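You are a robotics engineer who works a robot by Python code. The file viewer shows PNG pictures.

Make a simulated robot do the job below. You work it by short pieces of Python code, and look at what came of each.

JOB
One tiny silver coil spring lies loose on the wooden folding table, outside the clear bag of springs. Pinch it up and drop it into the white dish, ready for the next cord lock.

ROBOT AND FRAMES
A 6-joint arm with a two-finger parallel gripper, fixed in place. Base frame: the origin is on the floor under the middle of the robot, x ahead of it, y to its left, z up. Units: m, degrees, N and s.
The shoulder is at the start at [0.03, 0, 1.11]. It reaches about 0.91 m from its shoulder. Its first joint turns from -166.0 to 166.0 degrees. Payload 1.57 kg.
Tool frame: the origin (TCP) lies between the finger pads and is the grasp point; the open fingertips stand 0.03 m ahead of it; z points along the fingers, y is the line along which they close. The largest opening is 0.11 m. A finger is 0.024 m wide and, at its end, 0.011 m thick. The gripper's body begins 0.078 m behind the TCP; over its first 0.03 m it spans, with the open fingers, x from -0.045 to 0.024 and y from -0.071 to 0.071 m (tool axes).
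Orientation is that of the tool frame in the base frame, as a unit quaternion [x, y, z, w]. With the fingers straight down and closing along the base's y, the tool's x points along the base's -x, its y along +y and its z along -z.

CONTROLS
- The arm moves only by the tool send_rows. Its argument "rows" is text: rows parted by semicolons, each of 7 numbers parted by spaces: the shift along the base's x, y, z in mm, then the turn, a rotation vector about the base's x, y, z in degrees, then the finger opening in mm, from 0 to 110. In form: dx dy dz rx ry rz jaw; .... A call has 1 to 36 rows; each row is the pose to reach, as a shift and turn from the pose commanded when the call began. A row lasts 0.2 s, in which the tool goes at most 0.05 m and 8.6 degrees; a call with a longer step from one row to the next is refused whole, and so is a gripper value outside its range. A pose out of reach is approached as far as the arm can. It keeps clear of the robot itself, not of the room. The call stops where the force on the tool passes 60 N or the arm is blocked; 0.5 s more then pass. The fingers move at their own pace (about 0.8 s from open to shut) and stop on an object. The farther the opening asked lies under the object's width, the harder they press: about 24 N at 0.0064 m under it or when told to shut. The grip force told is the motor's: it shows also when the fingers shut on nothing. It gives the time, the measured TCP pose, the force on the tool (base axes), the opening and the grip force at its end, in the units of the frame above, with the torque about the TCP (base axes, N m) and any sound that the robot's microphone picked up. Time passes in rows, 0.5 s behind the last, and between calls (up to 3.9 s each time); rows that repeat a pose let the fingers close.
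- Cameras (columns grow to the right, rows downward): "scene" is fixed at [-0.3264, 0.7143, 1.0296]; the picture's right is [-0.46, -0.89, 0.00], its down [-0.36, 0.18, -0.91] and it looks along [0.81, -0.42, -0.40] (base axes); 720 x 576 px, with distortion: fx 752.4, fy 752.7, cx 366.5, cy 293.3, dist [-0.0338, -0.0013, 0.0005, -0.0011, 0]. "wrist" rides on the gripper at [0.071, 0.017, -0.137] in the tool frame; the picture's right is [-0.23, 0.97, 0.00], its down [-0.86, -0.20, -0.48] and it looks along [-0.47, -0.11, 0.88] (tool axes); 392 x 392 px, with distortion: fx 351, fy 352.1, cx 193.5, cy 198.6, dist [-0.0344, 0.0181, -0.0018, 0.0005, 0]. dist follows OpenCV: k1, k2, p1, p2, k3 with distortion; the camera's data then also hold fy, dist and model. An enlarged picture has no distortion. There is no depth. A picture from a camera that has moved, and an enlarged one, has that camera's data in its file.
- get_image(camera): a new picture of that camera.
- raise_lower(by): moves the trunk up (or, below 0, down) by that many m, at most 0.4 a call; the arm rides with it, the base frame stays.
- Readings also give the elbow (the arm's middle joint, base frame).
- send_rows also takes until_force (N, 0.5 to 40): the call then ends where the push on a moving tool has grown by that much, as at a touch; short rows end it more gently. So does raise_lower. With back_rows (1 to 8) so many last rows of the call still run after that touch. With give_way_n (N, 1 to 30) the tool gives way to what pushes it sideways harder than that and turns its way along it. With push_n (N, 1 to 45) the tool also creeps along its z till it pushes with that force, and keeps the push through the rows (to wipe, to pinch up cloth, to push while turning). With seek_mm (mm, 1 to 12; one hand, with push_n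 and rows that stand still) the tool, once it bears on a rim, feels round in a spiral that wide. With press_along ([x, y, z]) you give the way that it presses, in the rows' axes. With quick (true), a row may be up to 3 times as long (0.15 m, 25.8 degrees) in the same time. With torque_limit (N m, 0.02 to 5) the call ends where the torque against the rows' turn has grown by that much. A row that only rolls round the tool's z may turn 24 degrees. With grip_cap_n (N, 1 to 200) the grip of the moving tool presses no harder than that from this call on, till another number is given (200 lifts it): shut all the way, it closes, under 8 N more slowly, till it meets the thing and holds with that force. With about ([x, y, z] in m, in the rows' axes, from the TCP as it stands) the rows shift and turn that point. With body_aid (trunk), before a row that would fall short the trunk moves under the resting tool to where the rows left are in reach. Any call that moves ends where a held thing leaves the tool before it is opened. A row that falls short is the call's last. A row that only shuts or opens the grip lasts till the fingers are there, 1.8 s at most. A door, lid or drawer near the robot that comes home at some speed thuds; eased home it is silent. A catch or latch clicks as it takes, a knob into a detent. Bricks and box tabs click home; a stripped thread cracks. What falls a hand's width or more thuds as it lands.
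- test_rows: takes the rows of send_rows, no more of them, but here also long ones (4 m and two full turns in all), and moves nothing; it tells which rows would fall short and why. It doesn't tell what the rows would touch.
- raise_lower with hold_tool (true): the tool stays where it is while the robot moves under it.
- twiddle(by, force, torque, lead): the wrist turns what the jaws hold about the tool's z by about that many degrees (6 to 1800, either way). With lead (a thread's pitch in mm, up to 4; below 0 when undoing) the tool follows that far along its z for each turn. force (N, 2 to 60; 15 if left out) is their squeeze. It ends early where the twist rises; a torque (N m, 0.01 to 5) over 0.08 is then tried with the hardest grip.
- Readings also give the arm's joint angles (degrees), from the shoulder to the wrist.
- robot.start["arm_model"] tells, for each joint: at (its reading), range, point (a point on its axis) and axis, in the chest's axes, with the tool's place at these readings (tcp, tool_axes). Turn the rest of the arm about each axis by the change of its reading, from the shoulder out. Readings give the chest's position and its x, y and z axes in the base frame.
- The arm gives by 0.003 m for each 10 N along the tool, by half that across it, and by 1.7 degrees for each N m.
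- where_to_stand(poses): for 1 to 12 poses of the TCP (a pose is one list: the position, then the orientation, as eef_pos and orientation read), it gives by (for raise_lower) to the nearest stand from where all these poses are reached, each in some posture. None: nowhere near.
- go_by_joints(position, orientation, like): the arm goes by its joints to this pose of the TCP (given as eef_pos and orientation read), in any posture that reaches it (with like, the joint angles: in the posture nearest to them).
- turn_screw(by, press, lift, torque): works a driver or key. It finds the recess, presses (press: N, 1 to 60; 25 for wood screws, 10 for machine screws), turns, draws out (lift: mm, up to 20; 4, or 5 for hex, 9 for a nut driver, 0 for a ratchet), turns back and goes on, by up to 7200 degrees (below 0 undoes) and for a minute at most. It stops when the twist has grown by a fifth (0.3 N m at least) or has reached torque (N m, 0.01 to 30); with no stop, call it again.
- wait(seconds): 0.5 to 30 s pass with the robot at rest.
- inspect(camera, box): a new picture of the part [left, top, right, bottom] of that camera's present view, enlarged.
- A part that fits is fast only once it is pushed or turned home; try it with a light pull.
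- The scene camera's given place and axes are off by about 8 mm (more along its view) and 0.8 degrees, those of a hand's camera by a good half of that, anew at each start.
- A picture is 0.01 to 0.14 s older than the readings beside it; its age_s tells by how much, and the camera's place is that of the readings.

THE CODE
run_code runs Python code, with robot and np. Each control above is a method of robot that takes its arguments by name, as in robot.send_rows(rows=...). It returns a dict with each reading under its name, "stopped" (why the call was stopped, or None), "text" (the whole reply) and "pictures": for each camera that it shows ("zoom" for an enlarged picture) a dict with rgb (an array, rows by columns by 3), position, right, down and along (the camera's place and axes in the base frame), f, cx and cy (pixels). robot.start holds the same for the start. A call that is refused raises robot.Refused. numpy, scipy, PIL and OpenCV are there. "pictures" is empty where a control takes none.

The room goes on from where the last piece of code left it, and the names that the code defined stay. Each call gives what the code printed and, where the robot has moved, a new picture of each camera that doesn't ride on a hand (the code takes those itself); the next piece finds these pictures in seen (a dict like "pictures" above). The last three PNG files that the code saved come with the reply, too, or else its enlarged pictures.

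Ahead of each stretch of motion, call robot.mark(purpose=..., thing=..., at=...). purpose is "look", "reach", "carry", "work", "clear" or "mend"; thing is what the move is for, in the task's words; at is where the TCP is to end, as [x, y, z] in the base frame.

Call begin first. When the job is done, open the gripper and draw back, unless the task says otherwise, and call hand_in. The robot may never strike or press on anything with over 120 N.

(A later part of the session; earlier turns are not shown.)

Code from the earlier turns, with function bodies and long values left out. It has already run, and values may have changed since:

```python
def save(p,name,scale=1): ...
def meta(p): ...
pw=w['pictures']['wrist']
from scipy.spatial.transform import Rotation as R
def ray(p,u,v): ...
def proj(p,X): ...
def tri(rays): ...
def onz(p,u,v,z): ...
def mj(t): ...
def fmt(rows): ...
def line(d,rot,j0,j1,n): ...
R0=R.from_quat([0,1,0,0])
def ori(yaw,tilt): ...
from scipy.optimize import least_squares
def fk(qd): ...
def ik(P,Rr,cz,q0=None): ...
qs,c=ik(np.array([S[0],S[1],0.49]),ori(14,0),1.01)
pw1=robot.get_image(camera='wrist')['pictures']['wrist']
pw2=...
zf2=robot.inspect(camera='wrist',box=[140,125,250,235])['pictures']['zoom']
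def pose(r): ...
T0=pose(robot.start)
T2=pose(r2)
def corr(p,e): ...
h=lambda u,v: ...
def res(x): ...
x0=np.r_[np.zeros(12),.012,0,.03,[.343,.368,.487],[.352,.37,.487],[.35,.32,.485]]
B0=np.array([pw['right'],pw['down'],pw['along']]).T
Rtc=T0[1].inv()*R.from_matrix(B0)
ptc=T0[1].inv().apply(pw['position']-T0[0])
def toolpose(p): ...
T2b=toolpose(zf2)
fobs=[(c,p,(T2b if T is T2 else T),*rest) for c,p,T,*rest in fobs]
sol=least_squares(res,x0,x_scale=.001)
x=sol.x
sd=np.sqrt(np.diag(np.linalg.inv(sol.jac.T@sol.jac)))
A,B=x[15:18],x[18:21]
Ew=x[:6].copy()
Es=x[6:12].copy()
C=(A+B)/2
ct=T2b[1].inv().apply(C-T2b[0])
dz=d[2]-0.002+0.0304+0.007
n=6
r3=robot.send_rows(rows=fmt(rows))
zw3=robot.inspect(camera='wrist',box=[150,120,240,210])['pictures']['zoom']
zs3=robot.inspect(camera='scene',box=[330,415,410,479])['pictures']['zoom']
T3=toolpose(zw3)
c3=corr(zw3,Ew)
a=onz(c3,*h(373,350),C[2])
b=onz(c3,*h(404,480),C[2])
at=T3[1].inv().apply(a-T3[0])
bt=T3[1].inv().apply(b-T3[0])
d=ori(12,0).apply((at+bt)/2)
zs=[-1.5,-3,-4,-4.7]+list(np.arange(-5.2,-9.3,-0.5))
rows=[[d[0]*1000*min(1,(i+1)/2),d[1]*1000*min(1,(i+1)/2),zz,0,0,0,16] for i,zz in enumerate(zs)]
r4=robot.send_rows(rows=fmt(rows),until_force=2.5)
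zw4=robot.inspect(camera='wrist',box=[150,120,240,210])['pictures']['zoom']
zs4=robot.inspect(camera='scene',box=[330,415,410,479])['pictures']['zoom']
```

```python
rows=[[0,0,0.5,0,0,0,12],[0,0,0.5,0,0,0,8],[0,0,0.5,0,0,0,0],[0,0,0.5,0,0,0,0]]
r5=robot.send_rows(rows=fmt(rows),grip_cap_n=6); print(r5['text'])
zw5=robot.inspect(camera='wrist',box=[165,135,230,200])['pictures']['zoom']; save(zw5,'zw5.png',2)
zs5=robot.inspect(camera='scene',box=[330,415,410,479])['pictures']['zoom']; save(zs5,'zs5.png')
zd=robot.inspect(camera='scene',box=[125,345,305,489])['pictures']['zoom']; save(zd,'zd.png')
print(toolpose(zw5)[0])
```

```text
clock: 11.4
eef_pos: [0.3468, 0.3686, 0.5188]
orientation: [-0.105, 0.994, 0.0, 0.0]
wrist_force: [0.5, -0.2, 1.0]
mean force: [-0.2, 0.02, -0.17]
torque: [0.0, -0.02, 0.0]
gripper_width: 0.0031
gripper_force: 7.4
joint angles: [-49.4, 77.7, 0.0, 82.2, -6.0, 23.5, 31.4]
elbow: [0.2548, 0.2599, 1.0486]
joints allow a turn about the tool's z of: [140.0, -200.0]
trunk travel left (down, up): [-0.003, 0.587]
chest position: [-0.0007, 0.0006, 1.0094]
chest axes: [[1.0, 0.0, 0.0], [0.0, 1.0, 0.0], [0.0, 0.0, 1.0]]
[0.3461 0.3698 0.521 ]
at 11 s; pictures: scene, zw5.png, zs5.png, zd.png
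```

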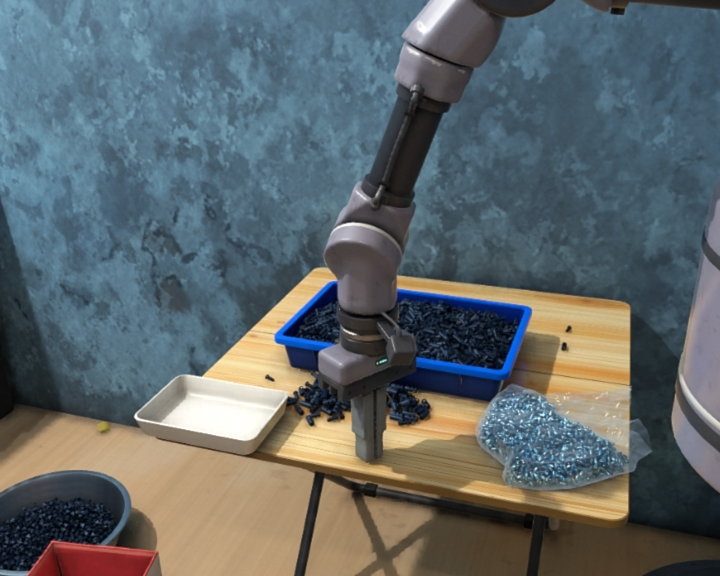

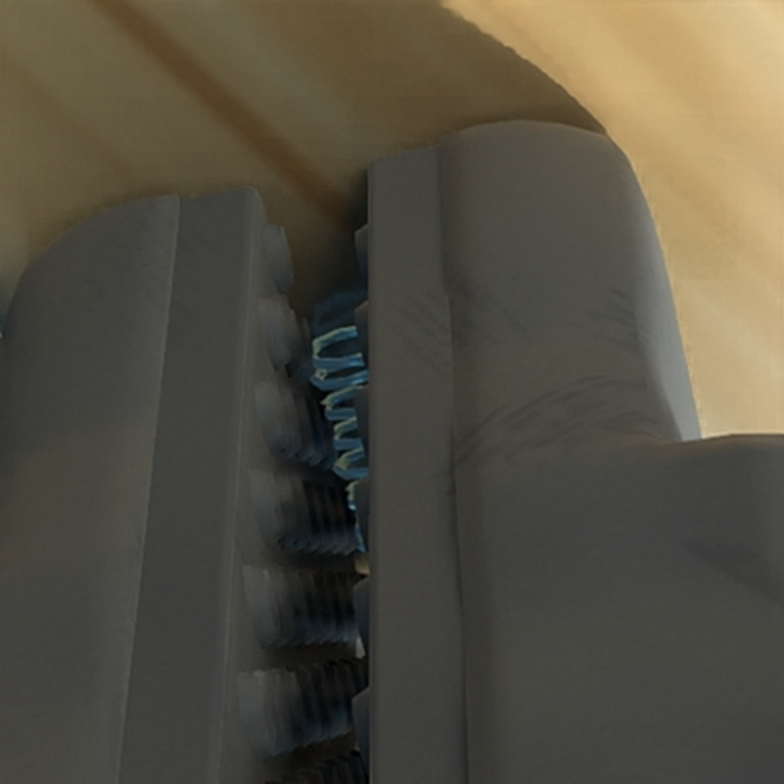

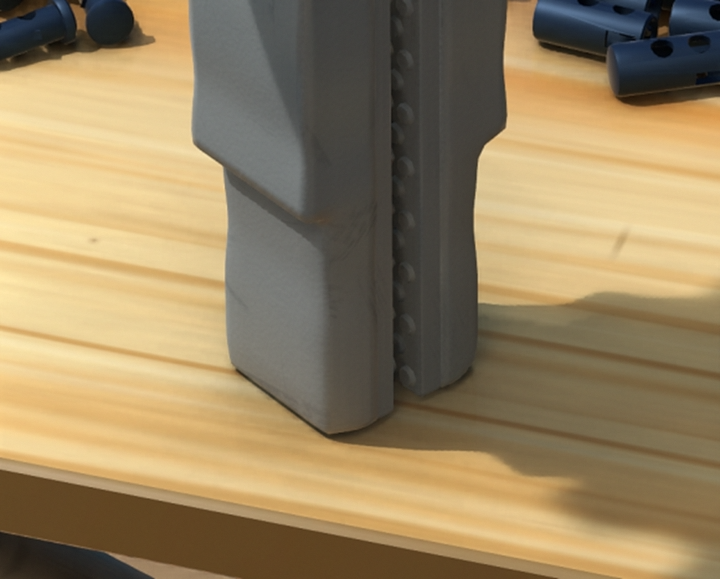

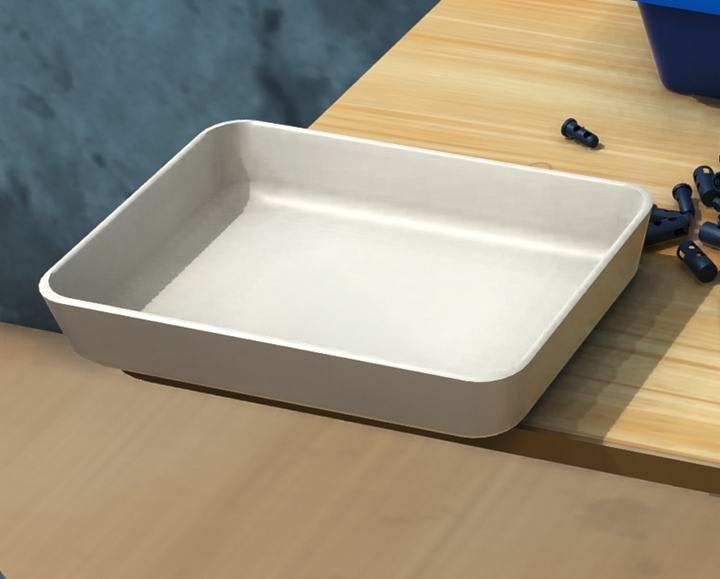

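```python
cd=corr(zd,Es); zt=0.490
print('base',[onz(cd,u,v,zt) for u,v in ((85,360),(470,437),(520,423),(636,275))])
print('inner floor',[onz(cd,u,v,zt+.003) for u,v in ((255,205),(595,258))])
for hh in (.028,.032,.036):
    cs=np.array([onz(cd,u,v,zt+hh) for u,v in ((28,293),(226,116),(665,187),(510,388))]); print(hh,cs,cs.mean(0),np.linalg.norm(np.diff(cs,axis=0),axis=1))
Pn=np.array([0.3461,0.3695,0.521])
for tip in ([0.48,0.52,0.503],[0.47,0.51,0.503],[0.46,0.50,0.503]):
  for tilt in (15,20,24):
    Rr=ori(47,tilt); t=np.array(tip)-0.03*Rr.apply([0,0,1])
    xq,c=ik(t,Rr,1.01,qs); rv=(Rr*ori(12,0).inv()).as_rotvec(degrees=True)
    print(tip,tilt,xq.round(1),round(c,5),robot.test_rows(rows=fmt([[0,0,60,0,0,0,0],[*((t-Pn)*1000+[0,0,50]),*rv,0],[*((t-Pn)*1000),*rv,0]]))['text'][:150])
```

```text
base [array([0.5172, 0.6023, 0.49  ]), array([0.4197, 0.5062, 0.49  ]), array([0.4195, 0.4901, 0.49  ]), array([0.4812, 0.4276, 0.49  ])]
inner floor [array([0.5804, 0.5302, 0.493 ]), array([0.493 , 0.4376, 0.493 ])]
0.028 [[0.5196 0.6161 0.518 ]
 [0.6021 0.5321 0.518 ]
 [0.4855 0.414  0.518 ]
 [0.3993 0.4983 0.518 ]] [0.5016 0.5151 0.518 ] [0.1177 0.1659 0.1206]
0.032 [[0.5131 0.6168 0.522 ]
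 [0.5949 0.5335 0.522 ]
 [0.4792 0.4164 0.522 ]
 [0.3936 0.5    0.522 ]] [0.4952 0.5167 0.522 ] [0.1168 0.1646 0.1197]
0.036 [[0.5065 0.6176 0.526 ]
 [0.5877 0.5349 0.526 ]
 [0.4729 0.4187 0.526 ]
 [0.388  0.5017 0.526 ]] [0.4888 0.5182 0.526 ] [0.1159 0.1634 0.1187]
[0.48, 0.52, 0.503] 15 [-49.3 101.9  -0.   20.  -14.   50.2 -10.3] 0.0 every row is in reach
[0.48, 0.52, 0.503] 20 [-49.4  93.4   0.   40.6  -9.5  30.1  -3.8] 0.0 every row is in reach
[0.48, 0.52, 0.503] 24 [-49.5  90.6  -0.   49.   -8.3  19.    0.8] 0.0 every row is in reach
[0.47, 0.51, 0.503] 15 [-49.4  94.4  -0.   36.6 -11.3  39.4  -6.9] 0.0 every row is in reach
[0.47, 0.51, 0.503] 20 [-49.5  90.   -0.   48.8  -8.6  24.6  -1.7] 0.0 every row is in reach
[0.47, 0.51, 0.503] 24 [-49.6  88.   -0.   55.5  -8.5  14.5   3.4] 0.0 every row is in reach
[0.46, 0.5, 0.503] 15 [-49.5  90.5  -0.   45.8  -9.9  33.3  -4.9] 0.0 every row is in reach
[0.46, 0.5, 0.503] 20 [-49.6  87.3   0.   55.4  -8.   20.    0.3] 0.0 every row is in reach
[0.46, 0.5, 0.503] 24 [-49.7  85.9   0.   61.2  -9.6  10.4   6.8] 0.0 every row is in reach
at 11 s; pictures: scene
```

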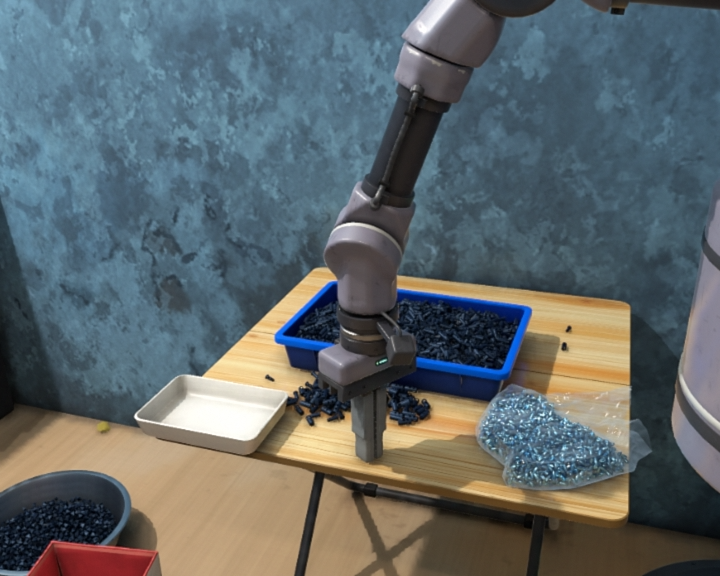

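```python
Ra=ori(12,0); tip0=Pn+Ra.apply([0,0,.03]); tip1=np.array([0.484,0.499,0.505])
Rb=ori(46,21); Pb=tip1-Rb.apply([0,0,.03])
n=14; rows=[]
for i in range(1,n+1):
    s=mj(i/n)*0.5+0.5*(3*(i/n)**2-2*(i/n)**3)
    tp=(1-s)**3*tip0+3*(1-s)**2*s*(tip0+[0,0,.085])+3*(1-s)*s*s*(tip1+[0,0,.075])+s**3*tip1
    Rr=ori(12+34*s,21*min(1,s*1.1))
    P=tp-Rr.apply([0,0,.03])
    rows.append([*((P-Pn)*1000),*(Rr*Ra.inv()).as_rotvec(degrees=True),0])
dd=np.diff(np.array([[0]*7]+rows),axis=0); print(np.linalg.norm(dd[:,:3],axis=1).round(1),np.linalg.norm(dd[:,3:6],axis=1).round(1))
tt=robot.test_rows(rows=fmt(rows))['text']; print(tt)
if 'every row is in reach' in tt:
    robot.mark(purpose='carry',thing='coil spring into the white dish',at=[float(v) for v in Pb])
    r6=robot.send_rows(rows=fmt(rows)); print(r6['text'])
    zw6=robot.inspect(camera='wrist',box=[165,135,230,200])['pictures']['zoom']; save(zw6,'zw6.png',2)
    pw6=robot.get_image(camera='wrist')['pictures']['wrist']; save(pw6,'w.png',2)
    zd6=robot.inspect(camera='scene',box=[125,345,305,489])['pictures']['zoom']; save(zd6,'zd.png')
```

```text
[ 2.3  7.4 12.5 17.4 22.8 28.5 32.1 31.8 27.6 21.5 15.9 11.2  6.5  2. ] [0.4 1.2 2.2 3.2 4.  4.6 4.9 4.9 4.6 4.  3.2 1.9 1.  0.3]
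every row is in reach
clock: 14.6
eef_pos: [0.4754, 0.4907, 0.5329]
orientation: [-0.382, 0.906, 0.071, 0.168]
wrist_force: [-0.4, -0.4, -0.3]
torque: [-0.02, 0.02, -0.01]
gripper_width: 0.0032
gripper_force: 8.0
joint angles: [-48.0, 89.3, 0.0, 50.5, -8.0, 22.3, -1.3]
elbow: [0.2602, 0.2549, 0.9779]
joints allow a turn about the tool's z of: [170.0, -170.0]
trunk travel left (down, up): [-0.003, 0.587]
chest position: [-0.0007, 0.0006, 1.0094]
chest axes: [[1.0, 0.0, 0.0], [0.0, 1.0, 0.0], [0.0, 0.0, 1.0]]
at 15 s; pictures: scene, zw6.png, w.png, zd.png
```

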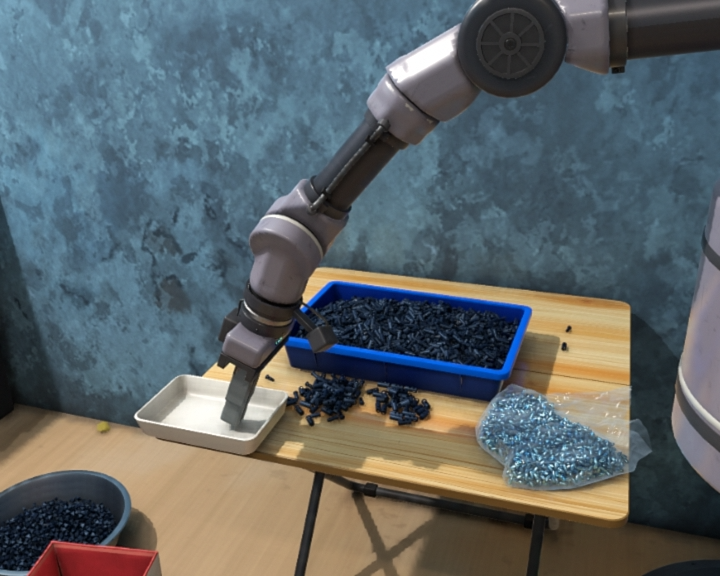

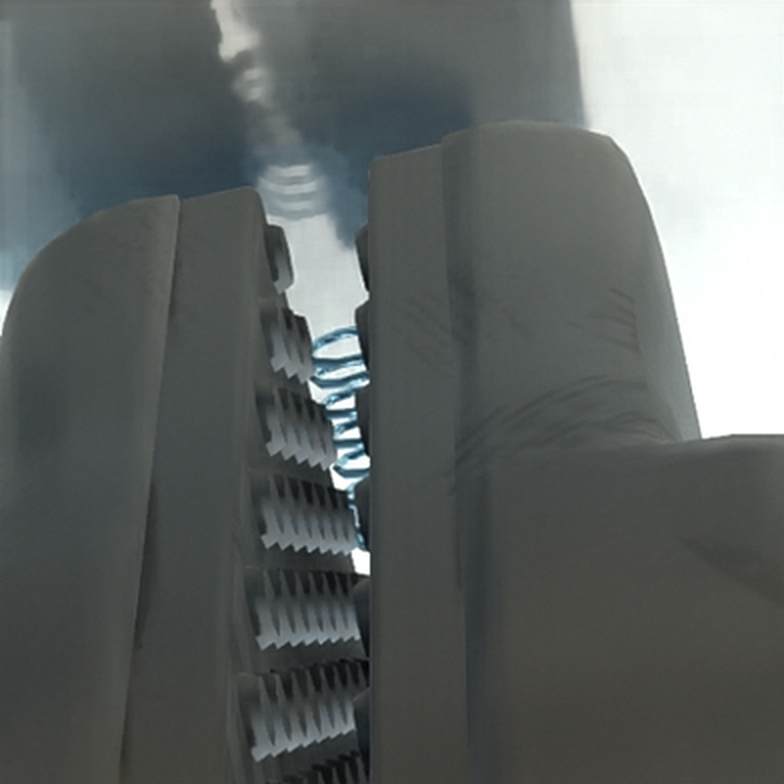

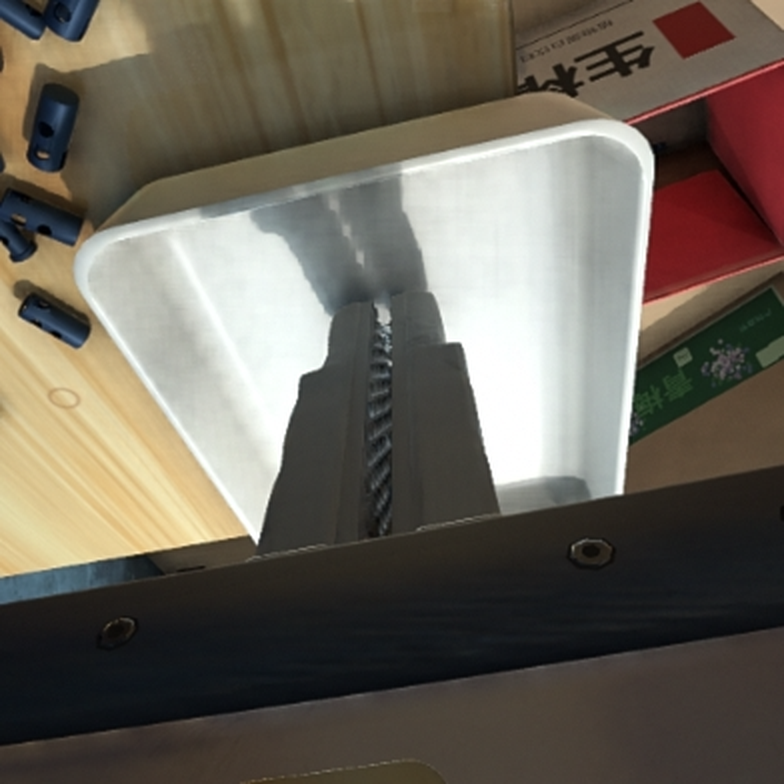

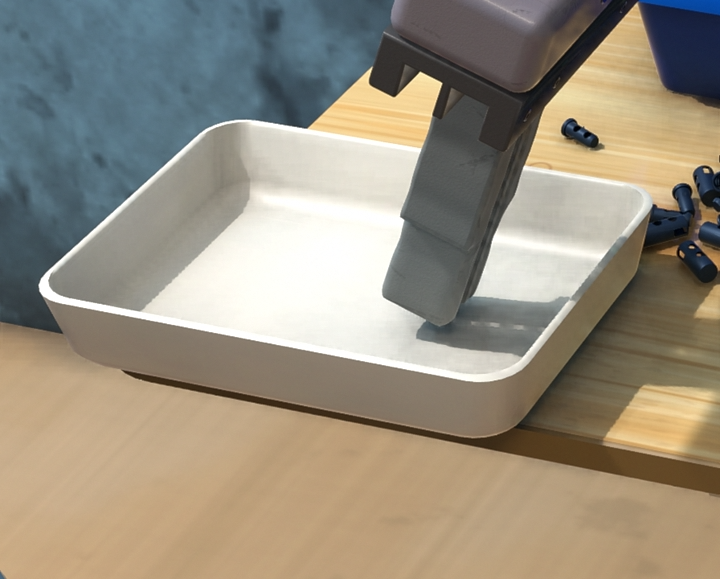

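```python
Pc=Pb+np.array([-0.07,-0.07,0.13])
robot.mark(purpose='clear',thing='coil spring in the white dish',at=[float(v) for v in Pc])
r7=robot.send_rows(rows=fmt([[0,0,0,0,0,0,22]])); print(r7['text'])
zw7=robot.inspect(camera='wrist',box=[120,90,270,240])['pictures']['zoom']; save(zw7,'zw7.png',2)
zd7=robot.inspect(camera='scene',box=[125,345,305,489])['pictures']['zoom']; save(zd7,'zd.png')
```

```text
clock: 15.4
eef_pos: [0.4753, 0.4906, 0.5329]
orientation: [-0.382, 0.906, 0.071, 0.168]
wrist_force: [0.0, 0.4, 0.4]
mean force: [-0.18, 0.05, -0.27]
torque: [-0.01, 0.02, 0.01]
gripper_width: 0.0225
gripper_force: 0.0
joint angles: [-48.0, 89.3, 0.0, 50.5, -8.0, 22.2, -1.3]
elbow: [0.2602, 0.2549, 0.9779]
joints allow a turn about the tool's z of: [170.0, -170.0]
trunk travel left (down, up): [-0.003, 0.587]
chest position: [-0.0007, 0.0006, 1.0094]
chest axes: [[1.0, 0.0, 0.0], [0.0, 1.0, 0.0], [0.0, 0.0, 1.0]]
at 16 s; pictures: scene, zw7.png, zd.png
```

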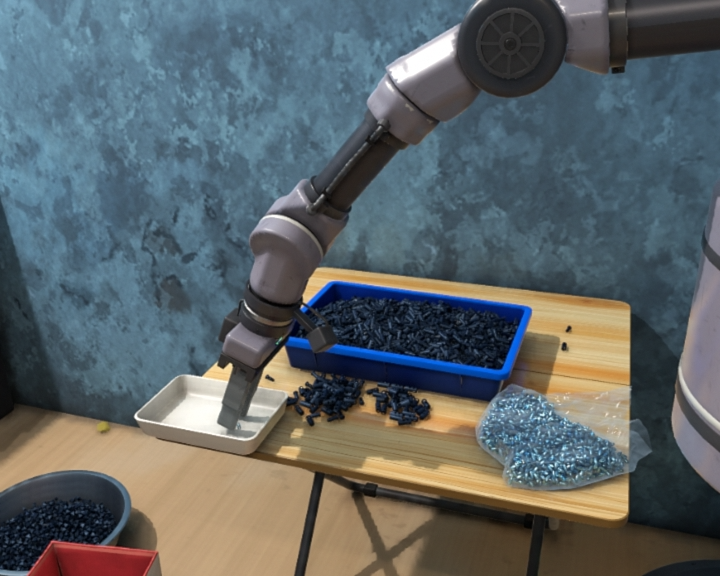

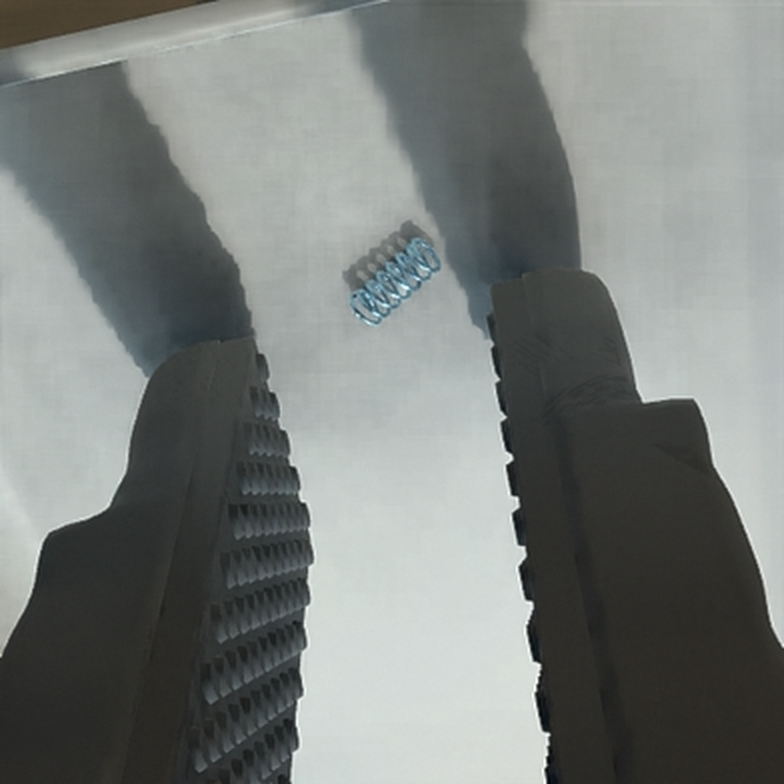

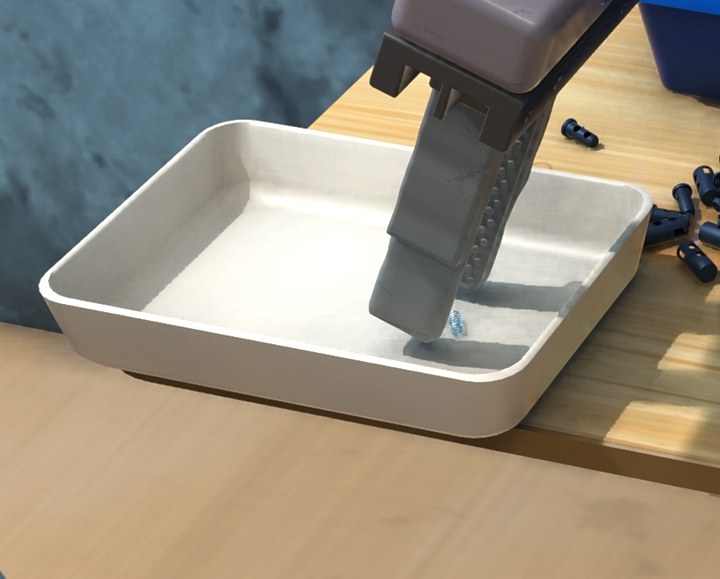

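```python
n=9; rows=[]
for i in range(1,n+1):
    s=mj(i/n); k=0.35*s+0.65*s*s
    rv=(ori(46,21-11*s)*Rb.inv()).as_rotvec(degrees=True)
    rows.append([-70*k,-70*k,130*s,*rv,22+88*np.clip((s-0.4)/0.5,0,1)])
tt=robot.test_rows(rows=fmt(rows))['text']; print(tt)
if 'every row is in reach' in tt:
    r8=robot.send_rows(rows=fmt(rows)); print(r8['text'])
    zd8=robot.inspect(camera='scene',box=[125,345,305,489])['pictures']['zoom']; save(zd8,'zd.png')
    zt8=robot.inspect(camera='scene',box=[240,330,520,520])['pictures']['zoom']; save(zt8,'zt.png')
```

```text
every row is in reach
clock: 17.6
eef_pos: [0.4068, 0.4201, 0.6644]
orientation: [-0.39, 0.917, 0.035, 0.081]
wrist_force: [-1.3, 0.5, -0.6]
torque: [0.02, -0.01, -0.02]
gripper_width: 0.1097
gripper_force: 0.0
joint angles: [-48.3, 60.5, 0.0, 86.2, -7.9, 26.8, -3.6]
elbow: [0.2418, 0.2357, 1.1466]
joints allow a turn about the tool's z of: [170.0, -170.0]
trunk travel left (down, up): [-0.003, 0.587]
chest position: [-0.0007, 0.0005, 1.0093]
chest axes: [[1.0, 0.0, 0.0], [0.0, 1.0, 0.0001], [0.0, -0.0001, 1.0]]
at 18 s; pictures: scene, zd.png, zt.png
```

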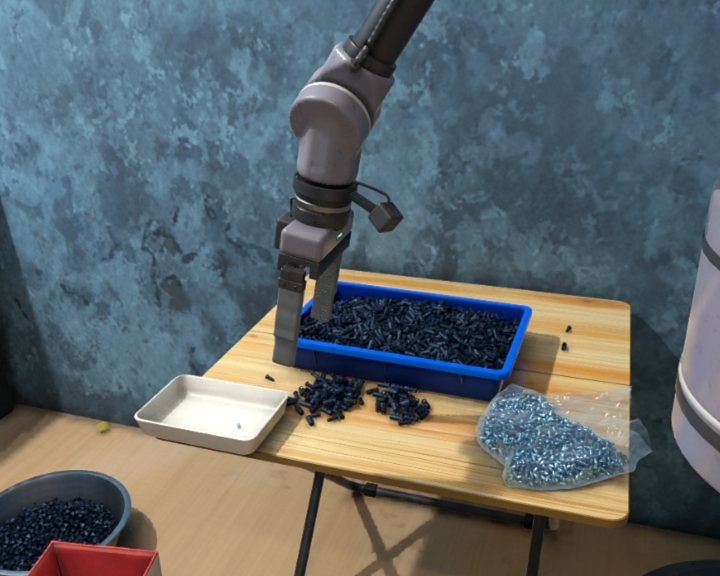

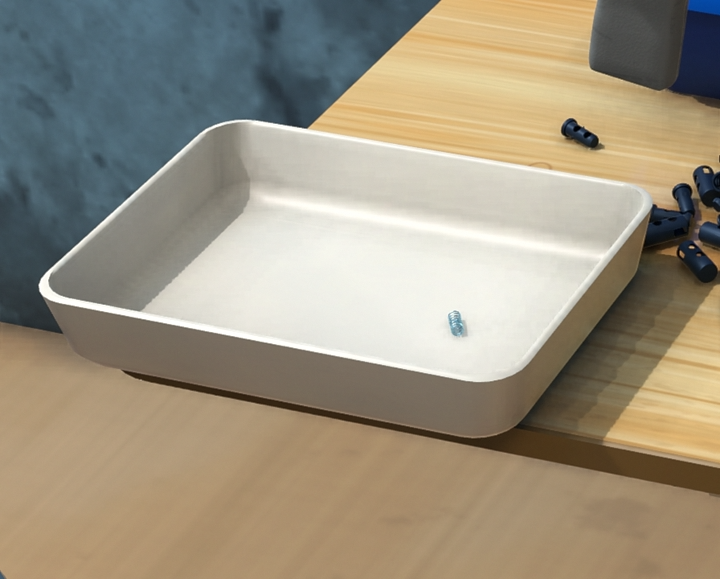

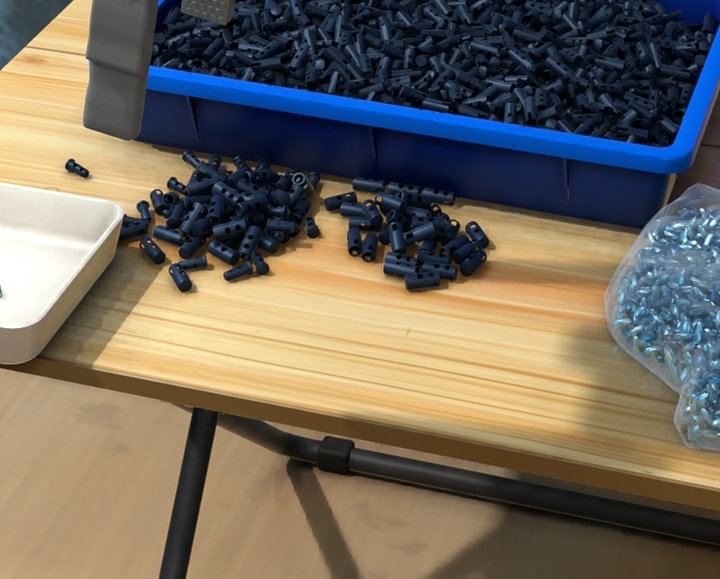

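Request:
hand_in()

```text
Handed in.
```

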